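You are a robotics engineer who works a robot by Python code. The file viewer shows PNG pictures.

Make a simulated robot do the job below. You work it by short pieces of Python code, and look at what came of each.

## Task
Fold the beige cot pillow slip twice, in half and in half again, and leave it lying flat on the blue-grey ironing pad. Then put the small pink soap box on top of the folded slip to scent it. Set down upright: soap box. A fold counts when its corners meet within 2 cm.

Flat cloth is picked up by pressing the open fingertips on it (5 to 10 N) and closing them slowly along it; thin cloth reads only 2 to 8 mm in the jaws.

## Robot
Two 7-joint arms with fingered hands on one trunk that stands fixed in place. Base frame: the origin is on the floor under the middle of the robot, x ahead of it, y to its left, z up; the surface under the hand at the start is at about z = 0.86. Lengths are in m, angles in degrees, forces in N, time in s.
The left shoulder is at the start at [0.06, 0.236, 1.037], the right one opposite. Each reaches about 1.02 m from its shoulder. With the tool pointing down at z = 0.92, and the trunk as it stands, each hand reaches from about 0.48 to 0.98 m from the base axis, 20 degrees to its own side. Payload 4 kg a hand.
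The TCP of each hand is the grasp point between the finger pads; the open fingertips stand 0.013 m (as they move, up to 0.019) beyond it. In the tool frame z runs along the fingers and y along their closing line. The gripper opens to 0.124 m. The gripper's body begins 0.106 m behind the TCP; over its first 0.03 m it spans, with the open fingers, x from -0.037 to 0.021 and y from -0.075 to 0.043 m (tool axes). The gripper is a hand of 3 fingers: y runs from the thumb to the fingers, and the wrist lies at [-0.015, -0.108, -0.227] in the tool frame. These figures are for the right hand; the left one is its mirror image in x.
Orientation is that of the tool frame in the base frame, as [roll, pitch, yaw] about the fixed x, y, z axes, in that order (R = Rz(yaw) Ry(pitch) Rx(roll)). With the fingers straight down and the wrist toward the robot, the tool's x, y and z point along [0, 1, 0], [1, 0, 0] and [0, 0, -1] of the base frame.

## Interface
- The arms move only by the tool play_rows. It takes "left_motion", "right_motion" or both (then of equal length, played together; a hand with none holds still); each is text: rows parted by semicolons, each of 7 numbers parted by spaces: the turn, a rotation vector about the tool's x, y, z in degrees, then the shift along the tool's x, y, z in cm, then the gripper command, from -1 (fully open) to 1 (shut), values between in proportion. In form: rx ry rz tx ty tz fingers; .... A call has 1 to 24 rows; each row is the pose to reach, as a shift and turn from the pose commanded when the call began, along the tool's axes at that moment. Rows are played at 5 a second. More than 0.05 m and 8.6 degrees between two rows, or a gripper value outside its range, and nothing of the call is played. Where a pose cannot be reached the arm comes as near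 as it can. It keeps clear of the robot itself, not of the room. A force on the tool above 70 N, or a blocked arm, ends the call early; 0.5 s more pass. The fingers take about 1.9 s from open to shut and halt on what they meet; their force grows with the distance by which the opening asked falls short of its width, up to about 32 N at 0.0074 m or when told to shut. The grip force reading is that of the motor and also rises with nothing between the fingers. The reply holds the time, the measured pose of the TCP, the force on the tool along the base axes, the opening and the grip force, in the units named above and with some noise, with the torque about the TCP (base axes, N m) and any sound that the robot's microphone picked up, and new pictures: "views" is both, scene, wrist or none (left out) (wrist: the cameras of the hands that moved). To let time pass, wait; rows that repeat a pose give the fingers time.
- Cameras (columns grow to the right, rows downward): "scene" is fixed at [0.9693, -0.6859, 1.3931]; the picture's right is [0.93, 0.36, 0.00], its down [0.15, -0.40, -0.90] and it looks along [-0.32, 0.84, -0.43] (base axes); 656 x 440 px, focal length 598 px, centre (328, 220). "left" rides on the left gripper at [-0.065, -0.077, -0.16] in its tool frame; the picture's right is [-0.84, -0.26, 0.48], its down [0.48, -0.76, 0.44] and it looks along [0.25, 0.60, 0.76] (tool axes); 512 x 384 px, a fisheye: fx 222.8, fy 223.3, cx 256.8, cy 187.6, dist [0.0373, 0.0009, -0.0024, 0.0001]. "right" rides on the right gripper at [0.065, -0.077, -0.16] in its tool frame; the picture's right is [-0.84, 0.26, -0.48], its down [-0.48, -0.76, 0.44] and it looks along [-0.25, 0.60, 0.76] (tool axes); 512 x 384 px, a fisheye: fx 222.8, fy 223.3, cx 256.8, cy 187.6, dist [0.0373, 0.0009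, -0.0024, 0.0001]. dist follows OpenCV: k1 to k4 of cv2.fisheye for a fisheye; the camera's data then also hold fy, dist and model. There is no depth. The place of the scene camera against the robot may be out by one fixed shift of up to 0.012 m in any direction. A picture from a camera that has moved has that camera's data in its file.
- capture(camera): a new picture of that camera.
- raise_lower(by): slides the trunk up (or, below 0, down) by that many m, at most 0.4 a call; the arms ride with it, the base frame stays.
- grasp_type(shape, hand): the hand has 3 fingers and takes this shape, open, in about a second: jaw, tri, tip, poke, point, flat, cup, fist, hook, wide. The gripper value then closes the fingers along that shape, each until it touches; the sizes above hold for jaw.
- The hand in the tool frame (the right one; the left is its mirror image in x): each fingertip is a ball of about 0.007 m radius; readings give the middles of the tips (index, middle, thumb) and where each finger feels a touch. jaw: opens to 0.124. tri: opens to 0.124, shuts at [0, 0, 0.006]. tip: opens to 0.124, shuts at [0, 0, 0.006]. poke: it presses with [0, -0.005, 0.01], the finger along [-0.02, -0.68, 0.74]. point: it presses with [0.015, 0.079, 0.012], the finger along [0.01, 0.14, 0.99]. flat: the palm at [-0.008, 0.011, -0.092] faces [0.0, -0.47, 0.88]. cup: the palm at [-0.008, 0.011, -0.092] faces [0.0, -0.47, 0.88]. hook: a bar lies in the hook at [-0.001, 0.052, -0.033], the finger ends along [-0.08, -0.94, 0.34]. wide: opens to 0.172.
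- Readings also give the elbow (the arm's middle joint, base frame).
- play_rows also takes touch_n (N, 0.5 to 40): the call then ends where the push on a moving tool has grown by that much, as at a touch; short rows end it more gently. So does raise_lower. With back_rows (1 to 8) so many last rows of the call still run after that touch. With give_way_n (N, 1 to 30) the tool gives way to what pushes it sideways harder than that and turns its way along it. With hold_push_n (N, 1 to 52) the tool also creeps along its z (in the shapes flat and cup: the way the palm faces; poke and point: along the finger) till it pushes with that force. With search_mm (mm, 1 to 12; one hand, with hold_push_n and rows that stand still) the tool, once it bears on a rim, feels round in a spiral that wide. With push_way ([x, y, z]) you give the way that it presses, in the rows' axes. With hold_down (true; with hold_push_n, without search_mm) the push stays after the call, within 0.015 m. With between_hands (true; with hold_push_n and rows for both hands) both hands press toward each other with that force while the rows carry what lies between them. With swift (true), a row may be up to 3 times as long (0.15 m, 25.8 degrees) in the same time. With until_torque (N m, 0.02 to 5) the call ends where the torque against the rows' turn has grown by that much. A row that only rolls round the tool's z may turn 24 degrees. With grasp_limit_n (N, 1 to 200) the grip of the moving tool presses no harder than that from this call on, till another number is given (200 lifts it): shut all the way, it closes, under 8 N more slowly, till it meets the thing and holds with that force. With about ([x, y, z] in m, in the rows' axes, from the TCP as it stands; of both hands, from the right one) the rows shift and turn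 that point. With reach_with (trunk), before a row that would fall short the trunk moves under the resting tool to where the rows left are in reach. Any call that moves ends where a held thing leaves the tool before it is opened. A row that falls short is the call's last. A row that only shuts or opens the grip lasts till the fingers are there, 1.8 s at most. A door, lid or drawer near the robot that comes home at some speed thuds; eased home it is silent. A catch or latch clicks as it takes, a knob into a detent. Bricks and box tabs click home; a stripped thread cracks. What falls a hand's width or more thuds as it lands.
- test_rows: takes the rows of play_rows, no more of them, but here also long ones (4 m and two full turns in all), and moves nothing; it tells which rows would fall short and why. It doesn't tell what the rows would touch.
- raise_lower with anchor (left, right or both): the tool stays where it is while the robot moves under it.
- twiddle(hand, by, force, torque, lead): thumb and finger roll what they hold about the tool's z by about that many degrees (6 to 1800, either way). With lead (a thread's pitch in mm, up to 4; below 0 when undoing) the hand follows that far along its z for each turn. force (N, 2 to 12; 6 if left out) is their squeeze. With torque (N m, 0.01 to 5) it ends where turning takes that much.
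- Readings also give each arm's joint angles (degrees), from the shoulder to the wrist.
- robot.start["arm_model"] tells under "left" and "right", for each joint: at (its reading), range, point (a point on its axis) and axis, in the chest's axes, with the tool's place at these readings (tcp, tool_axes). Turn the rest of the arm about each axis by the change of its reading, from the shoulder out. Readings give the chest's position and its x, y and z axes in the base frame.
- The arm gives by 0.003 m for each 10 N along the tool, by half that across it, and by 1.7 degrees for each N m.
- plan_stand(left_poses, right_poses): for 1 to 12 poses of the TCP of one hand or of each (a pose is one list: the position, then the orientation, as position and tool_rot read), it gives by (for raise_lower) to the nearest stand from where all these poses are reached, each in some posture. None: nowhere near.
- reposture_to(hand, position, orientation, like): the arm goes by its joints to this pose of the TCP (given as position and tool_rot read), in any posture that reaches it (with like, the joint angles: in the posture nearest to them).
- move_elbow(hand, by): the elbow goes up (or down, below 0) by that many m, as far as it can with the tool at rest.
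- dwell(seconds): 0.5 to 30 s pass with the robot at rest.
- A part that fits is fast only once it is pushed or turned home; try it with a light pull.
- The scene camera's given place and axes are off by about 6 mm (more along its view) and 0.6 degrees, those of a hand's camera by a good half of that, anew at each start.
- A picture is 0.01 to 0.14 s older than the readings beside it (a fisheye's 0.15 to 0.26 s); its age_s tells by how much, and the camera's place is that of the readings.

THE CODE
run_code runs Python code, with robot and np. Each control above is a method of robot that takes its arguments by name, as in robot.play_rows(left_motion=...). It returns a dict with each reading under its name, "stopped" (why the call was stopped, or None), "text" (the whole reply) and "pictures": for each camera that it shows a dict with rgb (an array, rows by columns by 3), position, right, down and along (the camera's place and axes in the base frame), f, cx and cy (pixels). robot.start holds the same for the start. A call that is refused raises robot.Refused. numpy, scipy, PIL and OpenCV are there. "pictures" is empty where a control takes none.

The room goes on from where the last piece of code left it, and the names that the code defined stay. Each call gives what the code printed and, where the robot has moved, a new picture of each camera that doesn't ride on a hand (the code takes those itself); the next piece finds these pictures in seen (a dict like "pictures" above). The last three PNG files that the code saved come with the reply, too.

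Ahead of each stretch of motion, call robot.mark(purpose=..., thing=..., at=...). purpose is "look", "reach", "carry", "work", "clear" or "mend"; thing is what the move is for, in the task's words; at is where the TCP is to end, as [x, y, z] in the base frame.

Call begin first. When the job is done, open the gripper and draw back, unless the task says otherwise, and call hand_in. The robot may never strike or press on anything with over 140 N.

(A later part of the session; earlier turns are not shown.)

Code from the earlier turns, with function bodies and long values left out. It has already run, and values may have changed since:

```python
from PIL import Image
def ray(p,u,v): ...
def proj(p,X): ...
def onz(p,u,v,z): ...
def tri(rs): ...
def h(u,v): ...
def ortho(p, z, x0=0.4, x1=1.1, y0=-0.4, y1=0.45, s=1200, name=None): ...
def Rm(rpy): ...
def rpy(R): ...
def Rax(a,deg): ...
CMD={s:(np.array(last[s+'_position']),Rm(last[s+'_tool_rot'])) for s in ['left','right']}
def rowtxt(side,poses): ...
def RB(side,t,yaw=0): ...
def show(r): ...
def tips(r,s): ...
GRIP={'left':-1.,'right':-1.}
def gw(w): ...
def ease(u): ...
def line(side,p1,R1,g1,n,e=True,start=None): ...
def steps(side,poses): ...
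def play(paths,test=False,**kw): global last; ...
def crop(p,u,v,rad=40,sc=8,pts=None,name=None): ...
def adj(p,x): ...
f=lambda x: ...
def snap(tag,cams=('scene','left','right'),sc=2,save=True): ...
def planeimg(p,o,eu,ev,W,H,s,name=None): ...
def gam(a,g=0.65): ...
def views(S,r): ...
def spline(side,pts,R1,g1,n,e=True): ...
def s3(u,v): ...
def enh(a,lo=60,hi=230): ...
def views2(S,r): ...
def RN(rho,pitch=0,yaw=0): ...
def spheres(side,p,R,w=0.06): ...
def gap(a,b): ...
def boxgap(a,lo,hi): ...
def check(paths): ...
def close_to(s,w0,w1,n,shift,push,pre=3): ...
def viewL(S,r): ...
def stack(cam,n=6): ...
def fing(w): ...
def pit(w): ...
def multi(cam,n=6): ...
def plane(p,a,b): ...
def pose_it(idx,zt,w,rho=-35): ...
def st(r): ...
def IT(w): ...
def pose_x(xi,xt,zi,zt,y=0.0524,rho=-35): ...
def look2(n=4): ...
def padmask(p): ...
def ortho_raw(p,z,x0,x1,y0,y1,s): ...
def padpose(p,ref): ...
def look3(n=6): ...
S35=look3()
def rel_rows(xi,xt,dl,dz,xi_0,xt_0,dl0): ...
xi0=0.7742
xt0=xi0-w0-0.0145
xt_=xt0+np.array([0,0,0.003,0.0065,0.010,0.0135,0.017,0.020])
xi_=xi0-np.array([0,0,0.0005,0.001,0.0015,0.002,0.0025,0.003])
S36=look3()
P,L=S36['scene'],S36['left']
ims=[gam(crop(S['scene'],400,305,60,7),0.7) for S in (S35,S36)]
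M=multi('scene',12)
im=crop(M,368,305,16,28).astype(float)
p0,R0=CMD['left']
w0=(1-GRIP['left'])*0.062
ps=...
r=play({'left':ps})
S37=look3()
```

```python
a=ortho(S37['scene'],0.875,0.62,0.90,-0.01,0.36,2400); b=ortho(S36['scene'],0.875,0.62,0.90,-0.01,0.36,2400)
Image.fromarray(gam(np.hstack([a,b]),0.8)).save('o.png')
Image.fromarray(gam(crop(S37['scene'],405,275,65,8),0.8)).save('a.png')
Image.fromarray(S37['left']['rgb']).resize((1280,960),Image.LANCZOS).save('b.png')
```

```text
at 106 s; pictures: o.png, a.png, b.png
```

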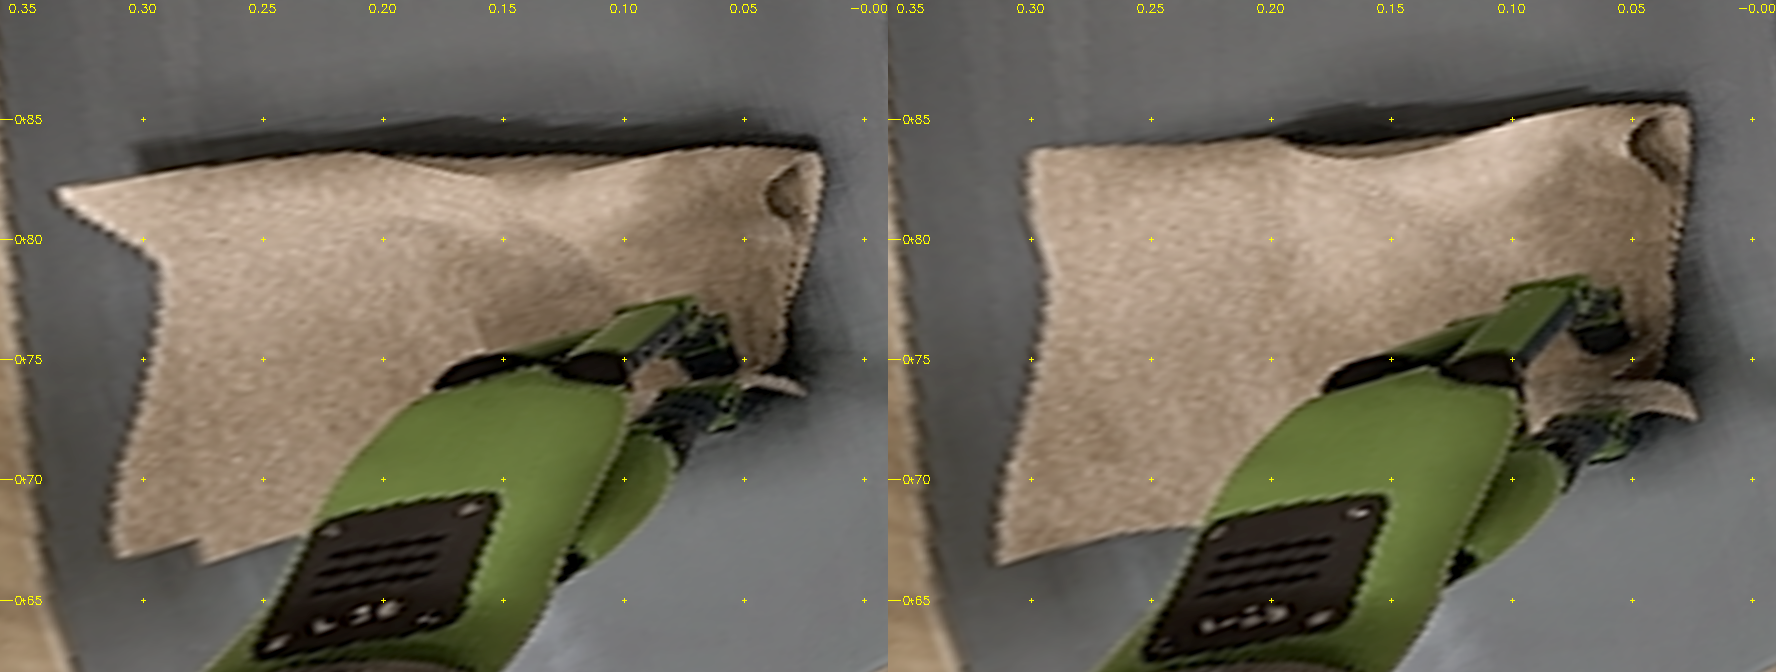

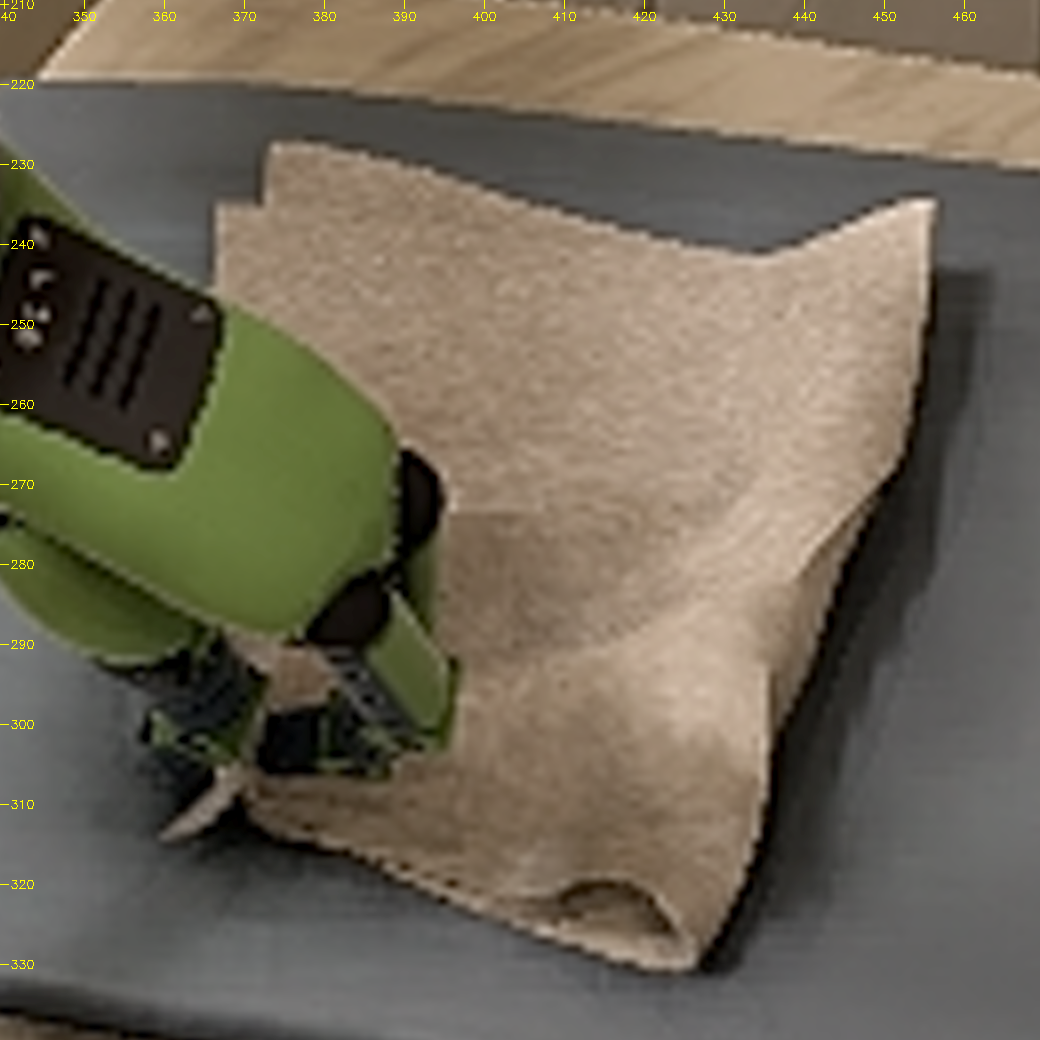

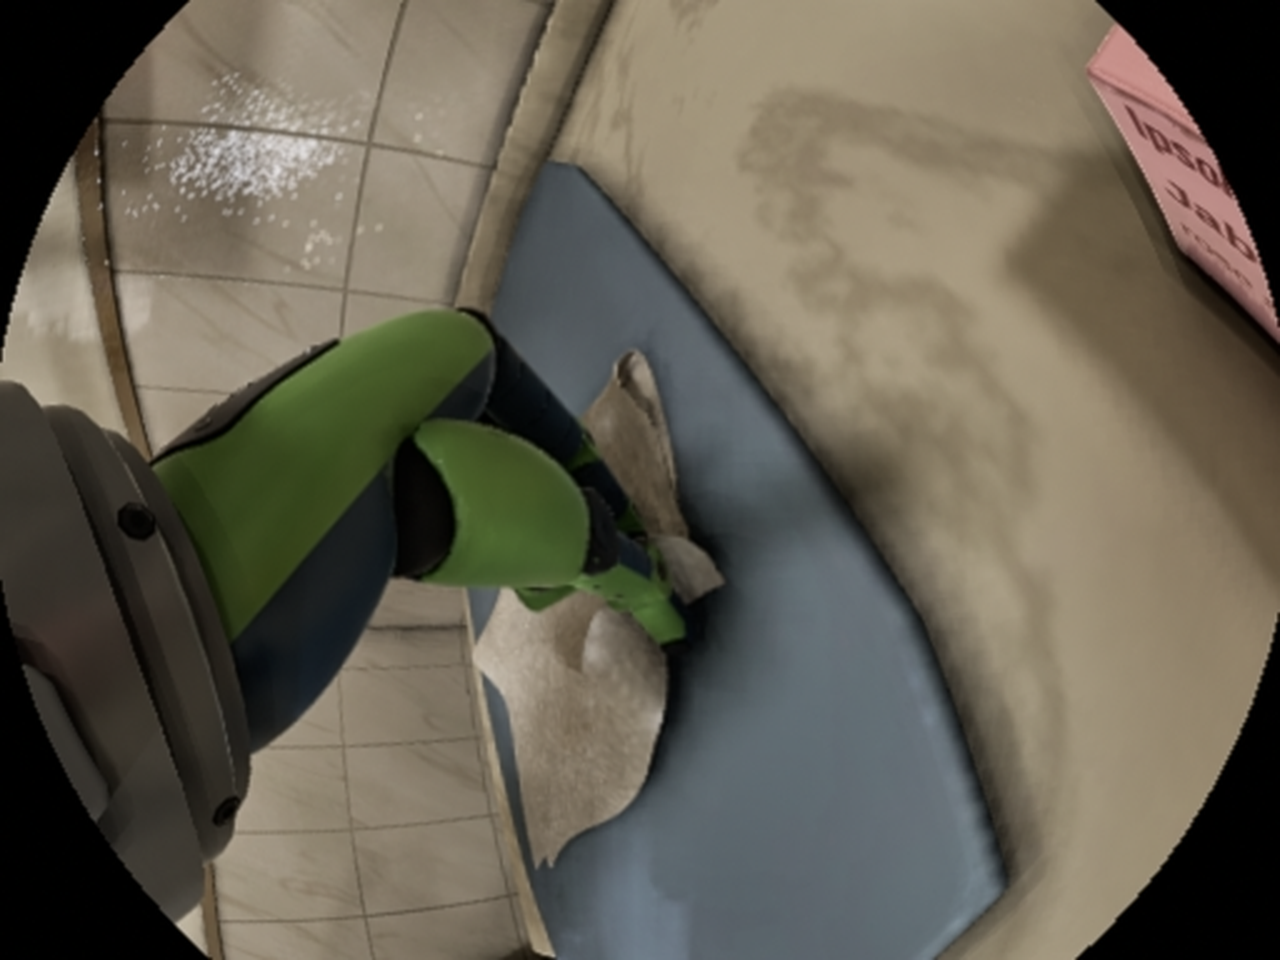

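```python
M={c:multi(c,8) for c in ('scene','left','right')}
pts=np.array([[0.665,0.275,0.875],[0.668,0.311,0.875],[0.826,0.298,0.893]])
print({c:np.round(proj(M[c],pts),1).tolist() for c in M})
a=gam(crop(M['left'],228,305,55,8,pts),0.8); c=proj(M['right'],pts[:1])[0]
b=gam(crop(M['right'],c[0],c[1]+15,55,8,pts),0.8)
Image.fromarray(np.hstack([a,b])).save('a.png')
im=crop(M['scene'],400,245,45,11).astype(float); g_=im.mean(2); Image.fromarray(np.clip((g_-110)*3.2,0,255).astype(np.uint8)).save('b.png')
a=ortho(M['left'],0.875,0.62,0.90,-0.01,0.36,2400); b=ortho(S36['left'],0.875,0.62,0.90,-0.01,0.36,2400)
Image.fromarray(gam(np.hstack([a,b]),0.8)).save('o.png')
```

```text
{'scene': [[366.6, 235.0], [373.9, 227.3], [455.9, 234.9]], 'left': [[219.5, 347.6], [213.4, 347.0], [188.3, 262.5]], 'right': [[284.5, 106.5], [286.8, 101.9], [317.9, 133.8]]}
at 106 s; pictures: a.png, b.png, o.png
```

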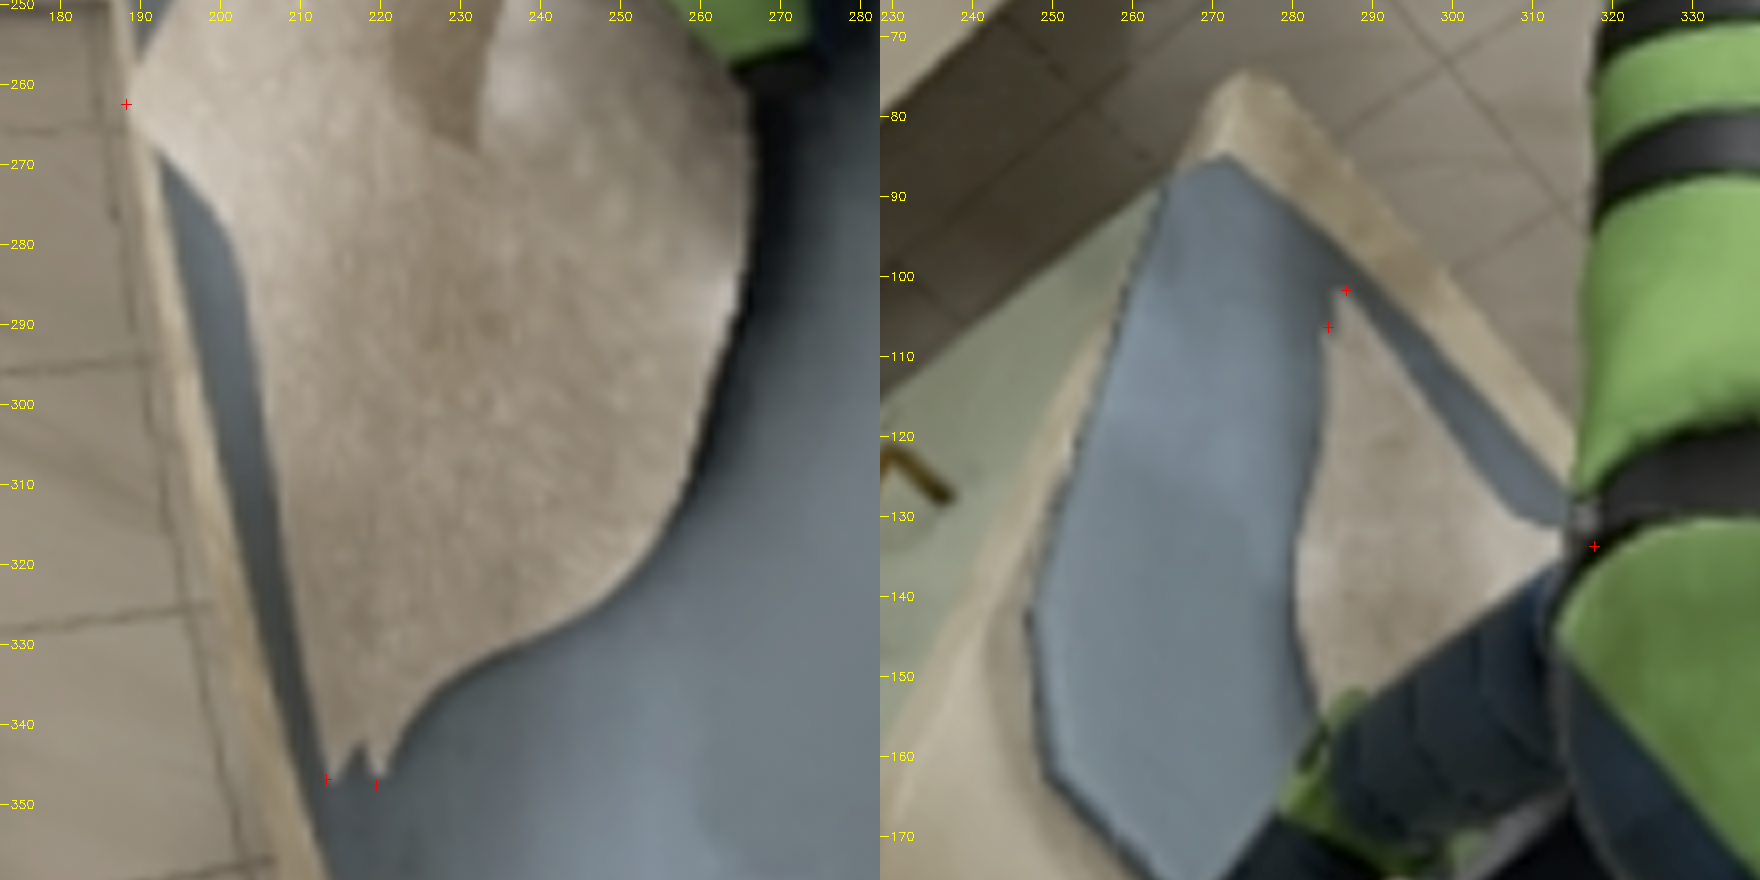

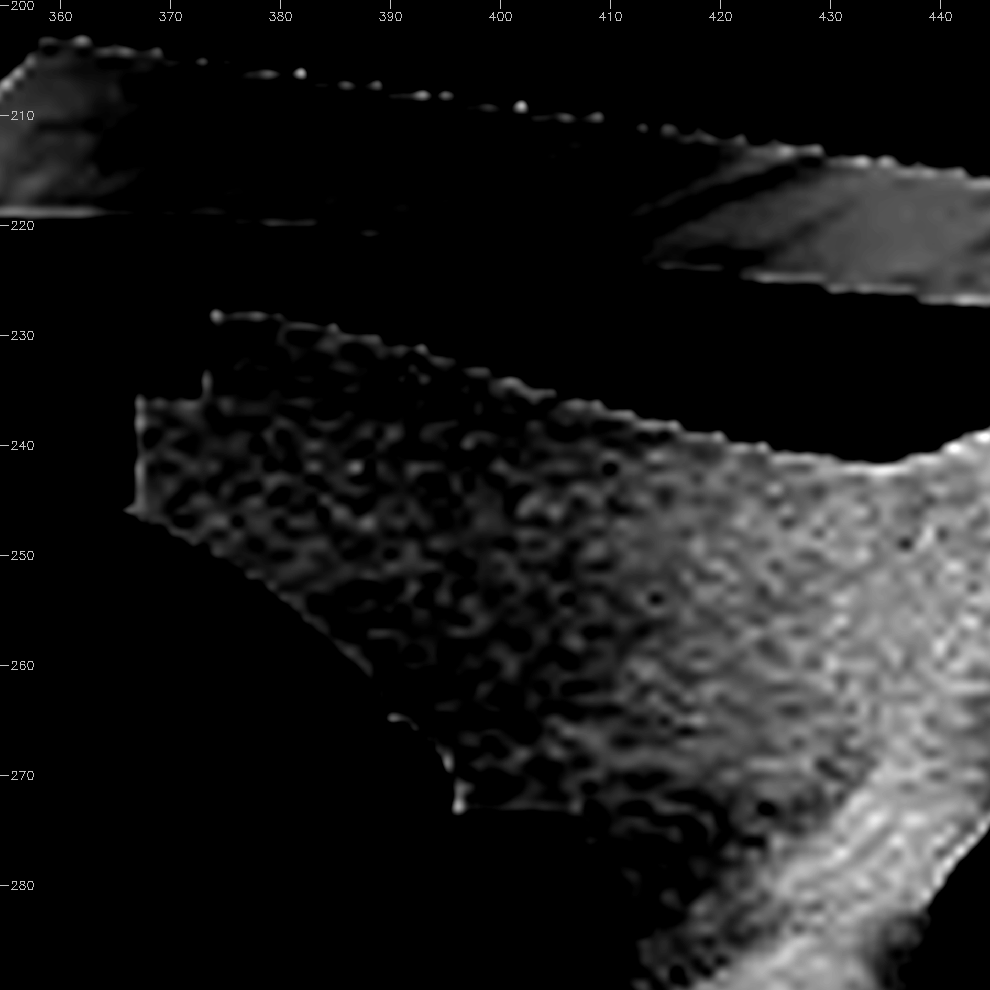

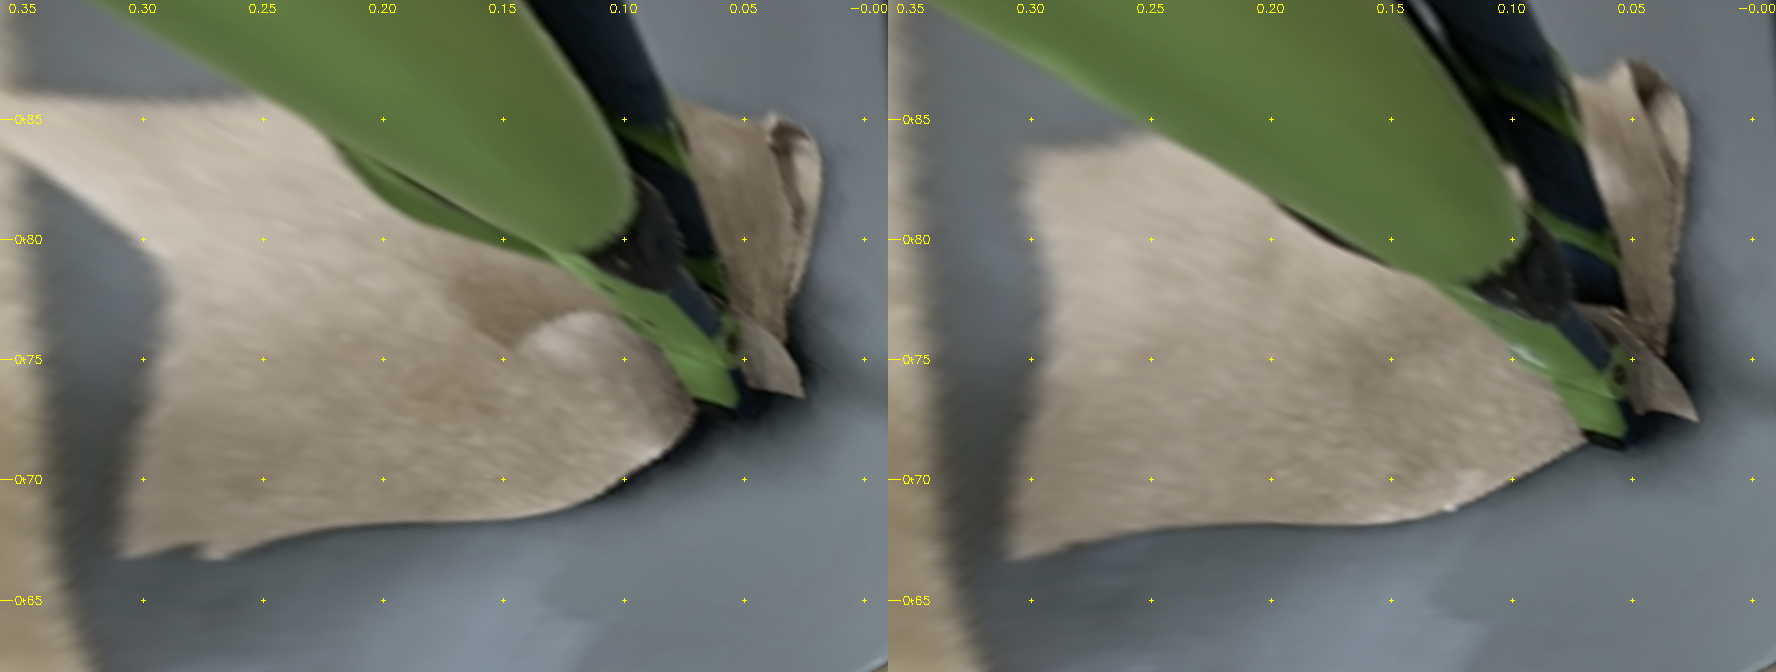

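```python
CMD['left']=(np.array([0.7438,0.0505,0.886]),CMD['left'][1])
def ITr(w): I,T=IT(w); return I,T
RR=RN(0,20,28); wr=0.03
thb=np.array([0.674,0.257,0.908]); pR=thb-RR@ITr(wr)[1]; print(pR)
n=24
pl=spline('left',[(0.7425,0.066,0.925),(0.739,0.115,0.965)],RN(-5,-1),1.0,15); pl+= [pl[-1]]*(n-15)
pr=spline('right',[(0.545,-0.11,1.0),(0.555,0.07,0.965),(0.615,0.205,0.945),pR],RR,gw(wr),n)
check({'left':pl,'right':pr})
t=play({'left':pl,'right':pr},test=True)
```

```text
[0.69122397 0.26525209 0.92282019]
hands [0.128 0.125 0.12  0.116 0.111 0.107 0.094 0.085 0.082 0.084 0.087 0.086
 0.087 0.082 0.077 0.075 0.068 0.059 0.053 0.048 0.044 0.042 0.042 0.042]
left {'soap': np.float64(0.043), 'iron': np.float64(0.076), 'handle': np.float64(0.106)} top(body) 0.027
right {'soap': np.float64(0.101), 'iron': np.float64(0.136), 'handle': np.float64(0.123)} top(body) 0.055
{'left': (np.float64(0.0096), np.float64(2.69)), 'right': (np.float64(0.0349), np.float64(3.55))}
every row is in reach
left fingertips at the last pose, as now bent (base frame): [[0.747, 0.115, 0.96], [0.736, 0.116, 1.035], [0.728, 0.114, 0.957]]
right fingertips at the last pose, as now bent (base frame): [[0.729, 0.282, 0.93], [0.675, 0.243, 0.973], [0.664, 0.247, 0.901]]
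at 106 s; pictures: scene
```

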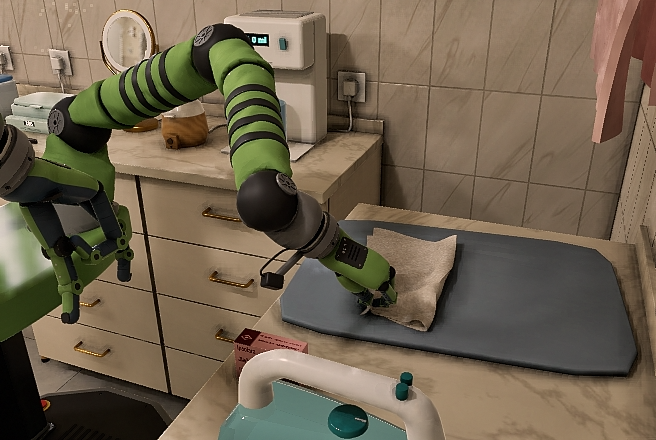

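```python
robot.mark(purpose='work',thing='beige cot pillow slip',at=[0.739,0.115,0.965])
r=play({'left':pl,'right':pr}); st(r)
print('R',r['right_position'],r['right_tool_rot'],np.round(tips(r,'right'),4),r['right_contact_force'])
S38={c:multi(c,4) for c in ('scene','left','right')}
def allviews(S):
    TP=np.vstack([tips(r,'left')[[0,2]],tips(r,'right')[[0,2]]])
    Image.fromarray(gam(crop(S['scene'],395,255,85,6,TP),0.8)).save('a.png')
    Image.fromarray(gam(crop(S['left'],265,230,130,4,TP),0.8)).save('b.png')
    Image.fromarray(gam(crop(S['right'],270,230,130,4,TP),0.8)).save('c.png')
allviews(S38)
```

```text
Traceback (most recent call last):
  File "code69", line 2, in <module>
    r=play({'left':pl,'right':pr}); st(r)
                                    ~~^^^
  File "code54", line 13, in st
    T=tips(r,'left'); print('idx',np.round(T[0],4),'thb',np.round(T[2],4),'w',r['left_width'],'F',r['left_contact_force'],'tq',r['left_torque'],'grip',r['left_grasp_force'],'touch',r['left_touch'],'|',r['stopped']); print('  tool tips',r['left_fingertips'][0],r['left_fingertips'][2],'pos',r['left_position'],r['left_tool_rot'],'cmd',np.round(CMD['left'][0],4))
                                                                                                                                                                                     ~^^^^^^^^^^^^^^
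KeyError: 'left_touch'
at 112 s; pictures: scene
```

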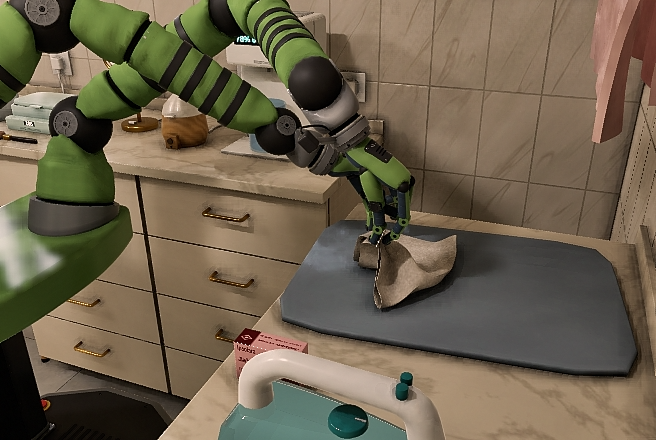

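```python
print(r['text'])
def st(r,s='left'):
    T=tips(r,s); print(s,'idx',np.round(T[0],4),'thb',np.round(T[2],4),'w',r[s+'_width'],'F',r[s+'_contact_force'],'tq',r[s+'_torque'],'grip',r[s+'_grasp_force'],'touch',r.get(s+'_touch'),'|',r['stopped']); print('  pos',r[s+'_position'],r[s+'_tool_rot'],'cmd',np.round(CMD[s][0],4))
st(r);st(r,'right')
S38={c:multi(c,4) for c in ('scene','left','right')}
def allviews(S):
    TP=np.vstack([tips(r,'left')[[0,2]],tips(r,'right')[[0,2]]])
    Image.fromarray(gam(crop(S['scene'],400,260,70,7,TP),0.8)).save('a.png')
    Image.fromarray(gam(crop(S['left'],265,230,130,4,TP),0.8)).save('b.png')
    Image.fromarray(gam(crop(S['right'],230,230,130,4,TP),0.8)).save('c.png')
allviews(S38)
```

```text
time_s: 112.0
left_position: [0.7387, 0.1144, 0.9641]
left_tool_rot: [-179.2, -5.0, 89.9]
left_contact_force: [0.2, 0.4, -0.4]
left_torque: [0.0, -0.01, -0.01]
left_width: 0.0034
left_grasp_force: 14.9
left_shape: tip
left_fingertips: [[-0.0006, 0.0083, 0.0046], [0.0083, -0.0039, -0.0714], [-0.001, -0.0099, 0.0077]]
left_joint angles: [12.9, 46.3, 46.3, 88.5, 93.0, -58.0, -118.9]
left_elbow: [0.3626, 0.3593, 1.2627]
right_position: [0.6961, 0.2636, 0.9195]
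right_tool_rot: [159.8, 0.1, 117.8]
right_contact_force: [0.5, 0.5, 0.3]
right_torque: [0.01, 0.04, 0.03]
right_width: 0.0329
right_grasp_force: 0.0
right_shape: tip
right_fingertips: [[0.0001, 0.0223, 0.0046], [-0.0091, -0.0071, -0.0592], [0.0009, -0.0233, 0.0086]]
right_joint angles: [-62.0, 64.2, -36.4, 82.6, -16.5, -3.3, 36.2]
right_elbow: [0.2543, 0.0119, 1.2812]
left joints allow a turn about the tool's z of: [40.0, -80.0]
right joints allow a turn about the tool's z of: [100.0, -30.0]
trunk travel left (down, up): [-0.401, 0.189]
chest position: [0.0026, 0.0017, 1.0374]
chest axes: [[1.0, 0.0, -0.0025], [0.0, 1.0, -0.0012], [0.0025, 0.0012, 1.0]]
left idx [0.7469 0.1142 0.9594] thb [0.7287 0.1141 0.9565] w 0.0034 F [0.2, 0.4, -0.4] tq [0.0, -0.01, -0.01] grip 14.9 touch None | None
  pos [0.7387, 0.1144, 0.9641] [-179.2, -5.0, 89.9] cmd [0.739 0.115 0.965]
right idx [0.716  0.2742 0.9229] thb [0.679  0.2556 0.9034] w 0.0329 F [0.5, 0.5, 0.3] tq [0.01, 0.04, 0.03] grip 0.0 touch None | None
  pos [0.6961, 0.2636, 0.9195] [159.8, 0.1, 117.8] cmd [0.6912 0.2653 0.9228]
at 114 s; pictures: a.png, b.png, c.png
```

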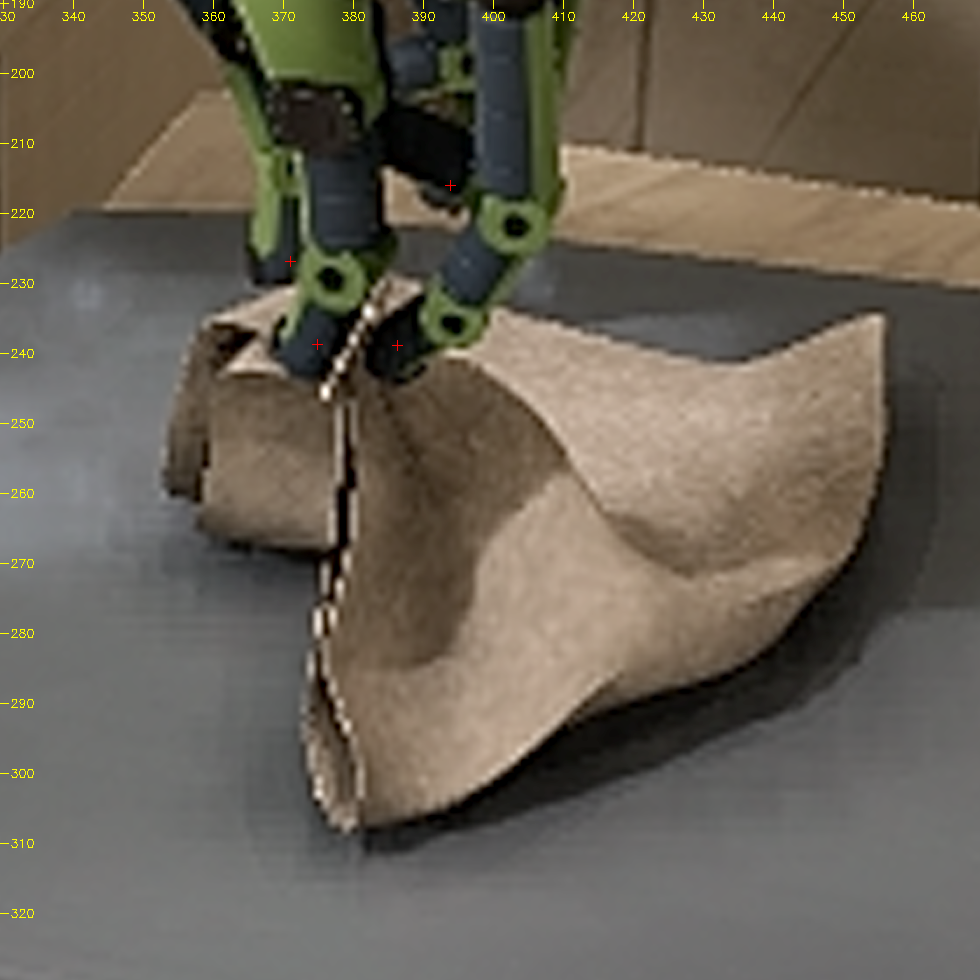

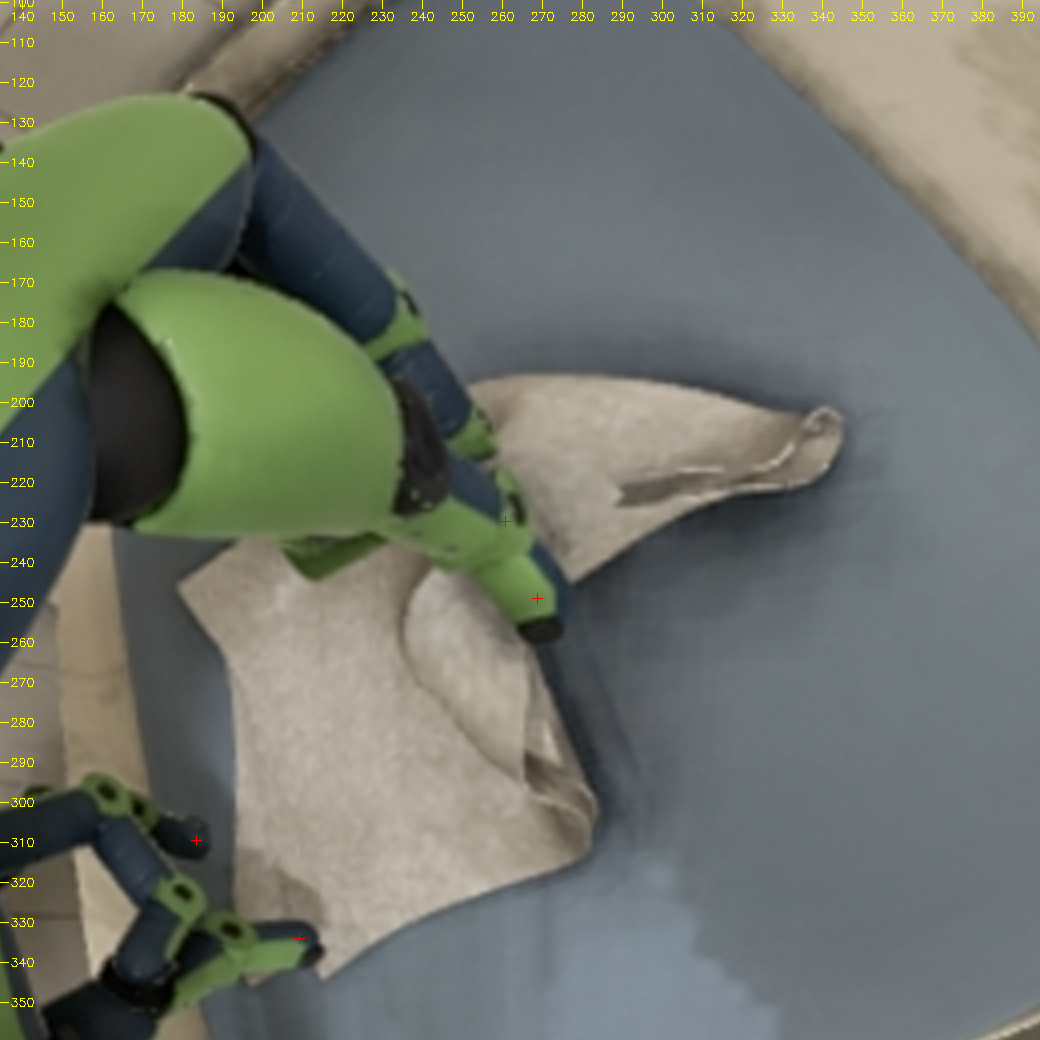

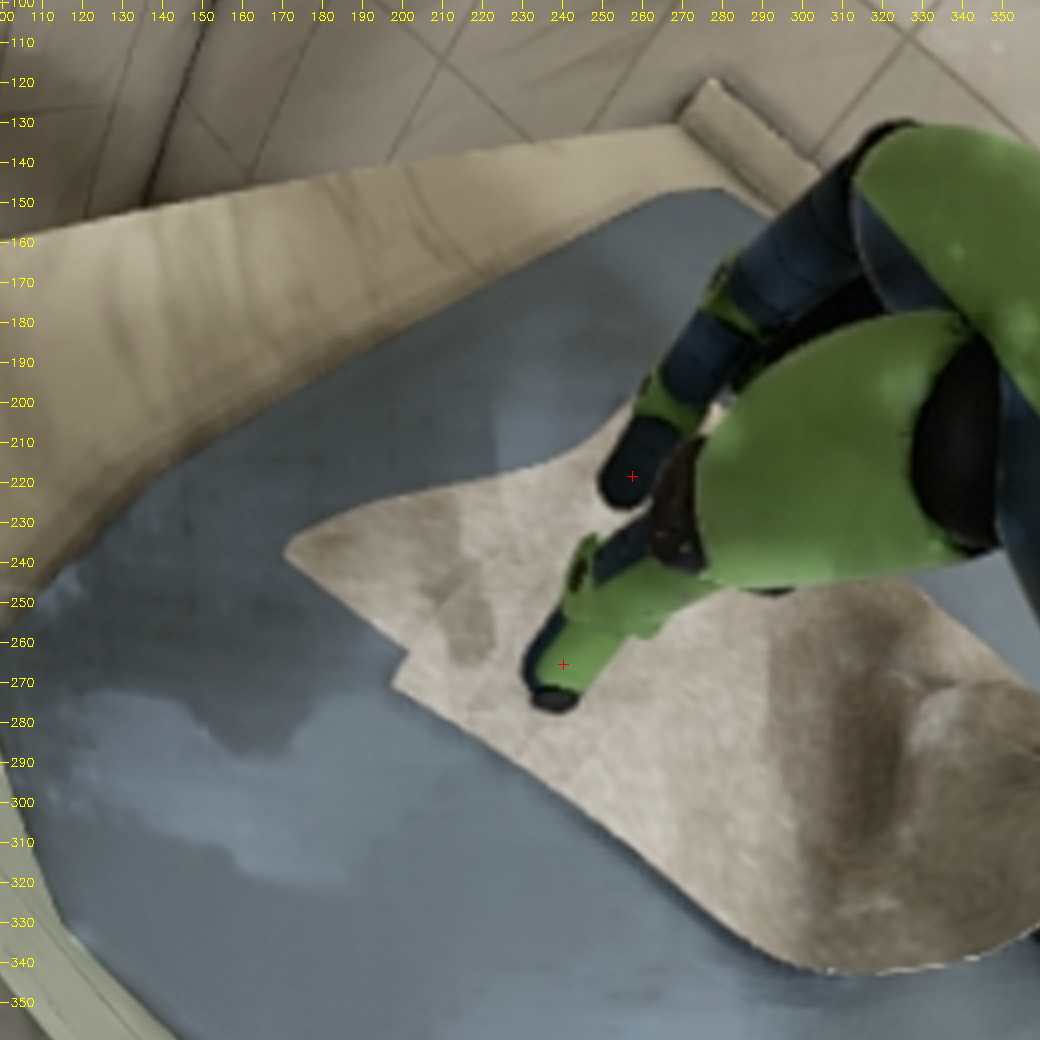

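```python
Rc_=S38['right']; print(Rc_['position'])
for uv in [(197.5,270.5),(170.5,237.5),(202,263),(240,299),(270,323),(300,341)]: print(uv,np.round(onz(Rc_,*uv,0.875),4))
a=ortho(Rc_,0.875,0.62,0.90,-0.01,0.36,2400); b=ortho(S38['left'],0.875,0.62,0.90,-0.01,0.36,2400)
Image.fromarray(gam(np.hstack([a,b]),0.8)).save('o.png')
Image.fromarray(Rc_['rgb']).resize((1280,960),Image.LANCZOS).save('b.png')
print(np.round(np.array(r['right_position'])+Rm(r['right_tool_rot'])@np.array([0.065,-0.077,-0.16]),4))
```

```text
[0.5536 0.2621 1.0427]
(197.5, 270.5) [0.664  0.2777 0.875 ]
(170.5, 237.5) [0.6656 0.316  0.875 ]
(202, 263) [0.6731 0.2804 0.875 ]
(240, 299) [0.6754 0.2335 0.875 ]
(270, 323) [0.6786 0.1973 0.875 ]
(300, 341) [0.6858 0.1603 0.875 ]
[0.5529 0.2618 1.043 ]
at 114 s; pictures: o.png, b.png
```

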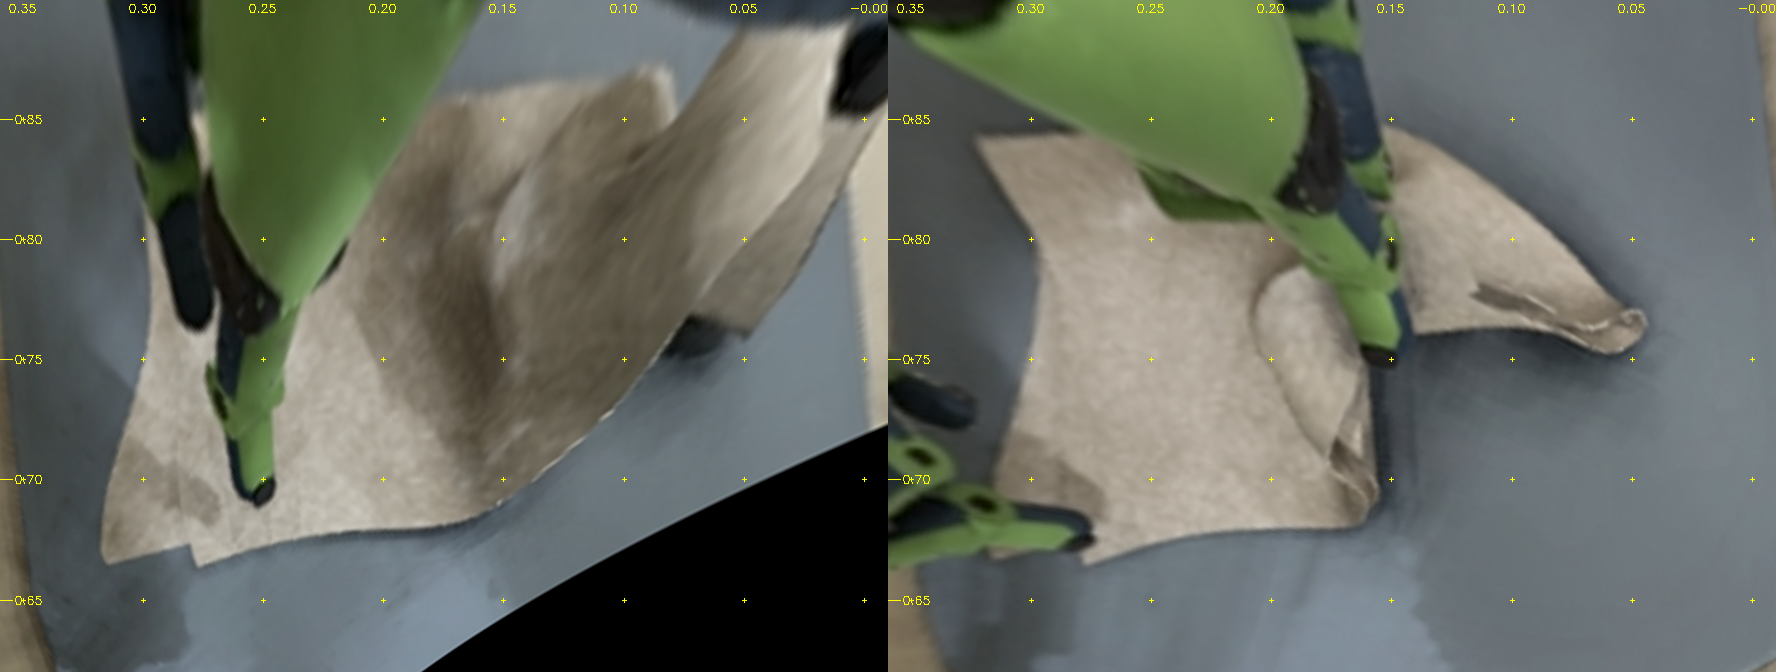

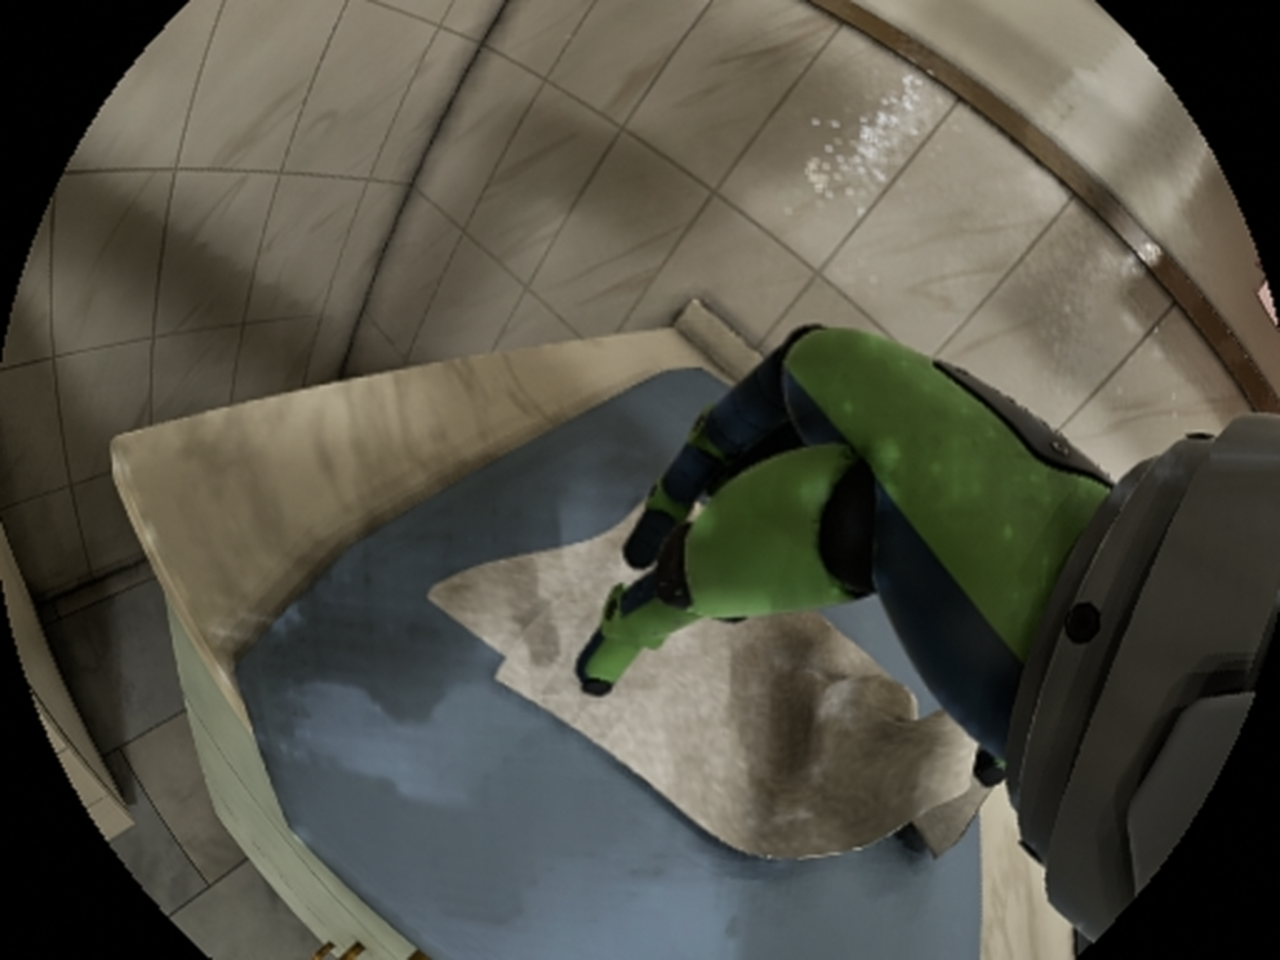

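```python
CMD['right']=(np.array(r['right_position']),Rm(r['right_tool_rot']))
def thumb_rows(s,targets,R=None):
    p0,R0=CMD[s]; t0=tips(r,s)[2]
    return [(p0+(np.array(t)-t0),R0,GRIP[s]) for t in targets]
t0=tips(r,'right')[2]; t1=np.array([0.680,0.264,0.8818])
pr=thumb_rows('right',[t0+(t1-t0)*u for u in ease(np.arange(1,5)/4)])
robot.mark(purpose='mend',thing='beige cot pillow slip',at=[float(x) for x in pr[-1][0]+[0.002,0.038,0]])
r=play({'right':pr}); st(r,'right')
t0=tips(r,'right')[2]; print(t0)
if t0[2]<0.884:
    CMD['right']=(np.array(r['right_position']),Rm(r['right_tool_rot']))
    dz=min(0,0.8805-t0[2]) if r['right_contact_force'][2]<1.5 else 0
    d=np.array([0.002,0.038,0]); us=np.r_[0,0,ease(np.arange(1,8)/7)]
    pr=thumb_rows('right',[t0+d*u+[0,0,dz] for u in us])
    p0,R0=CMD['left']; pl=[(p0+np.array([0,0.028,0.004])*u,Rax([1,0,0],-3*u)@R0,1.0) for u in us]
    check({'left':pl,'right':pr})
    r=play({'left':pl,'right':pr}); st(r,'right'); st(r)
S39={c:multi(c,4) for c in ('scene','left','right')}
allviews(S39)
```

```text
right idx [0.716  0.2828 0.9028] thb [0.679  0.2642 0.8833] w 0.0329 F [1.3, -0.6, -1.0] tq [-0.01, -0.02, 0.0] grip 0.0 touch None | None
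  pos [0.6961, 0.2722, 0.8994] [159.8, 0.1, 117.8] cmd [0.6971 0.272  0.8979]
[0.67897716 0.26415778 0.88328197]
hands [0.061 0.061 0.061 0.061 0.061 0.062 0.062 0.062 0.062]
left {'soap': np.float64(0.228), 'iron': np.float64(0.26), 'handle': np.float64(0.255)} top(body) 0.11
right {'soap': np.float64(0.289), 'iron': np.float64(0.352), 'handle': np.float64(0.374)} top(body) 0.029
right idx [0.7184 0.3202 0.9014] thb [0.6814 0.3016 0.8819] w 0.0329 F [-1.0, -0.2, 0.3] tq [0.01, 0.0, 0.0] grip 0.0 touch None | None
  pos [0.6985, 0.3096, 0.898] [159.8, 0.0, 117.8] cmd [0.6981 0.3102 0.8966]
left idx [0.7478 0.1419 0.9631] thb [0.7296 0.1417 0.9602] w 0.0034 F [-0.2, -0.4, 0.2] tq [-0.03, 0.03, -0.02] grip 15.0 touch None | None
  pos [0.7396, 0.1424, 0.9678] [-179.2, -1.9, 89.8] cmd [0.739 0.143 0.969]
at 117 s; pictures: scene, a.png, b.png, c.png
```

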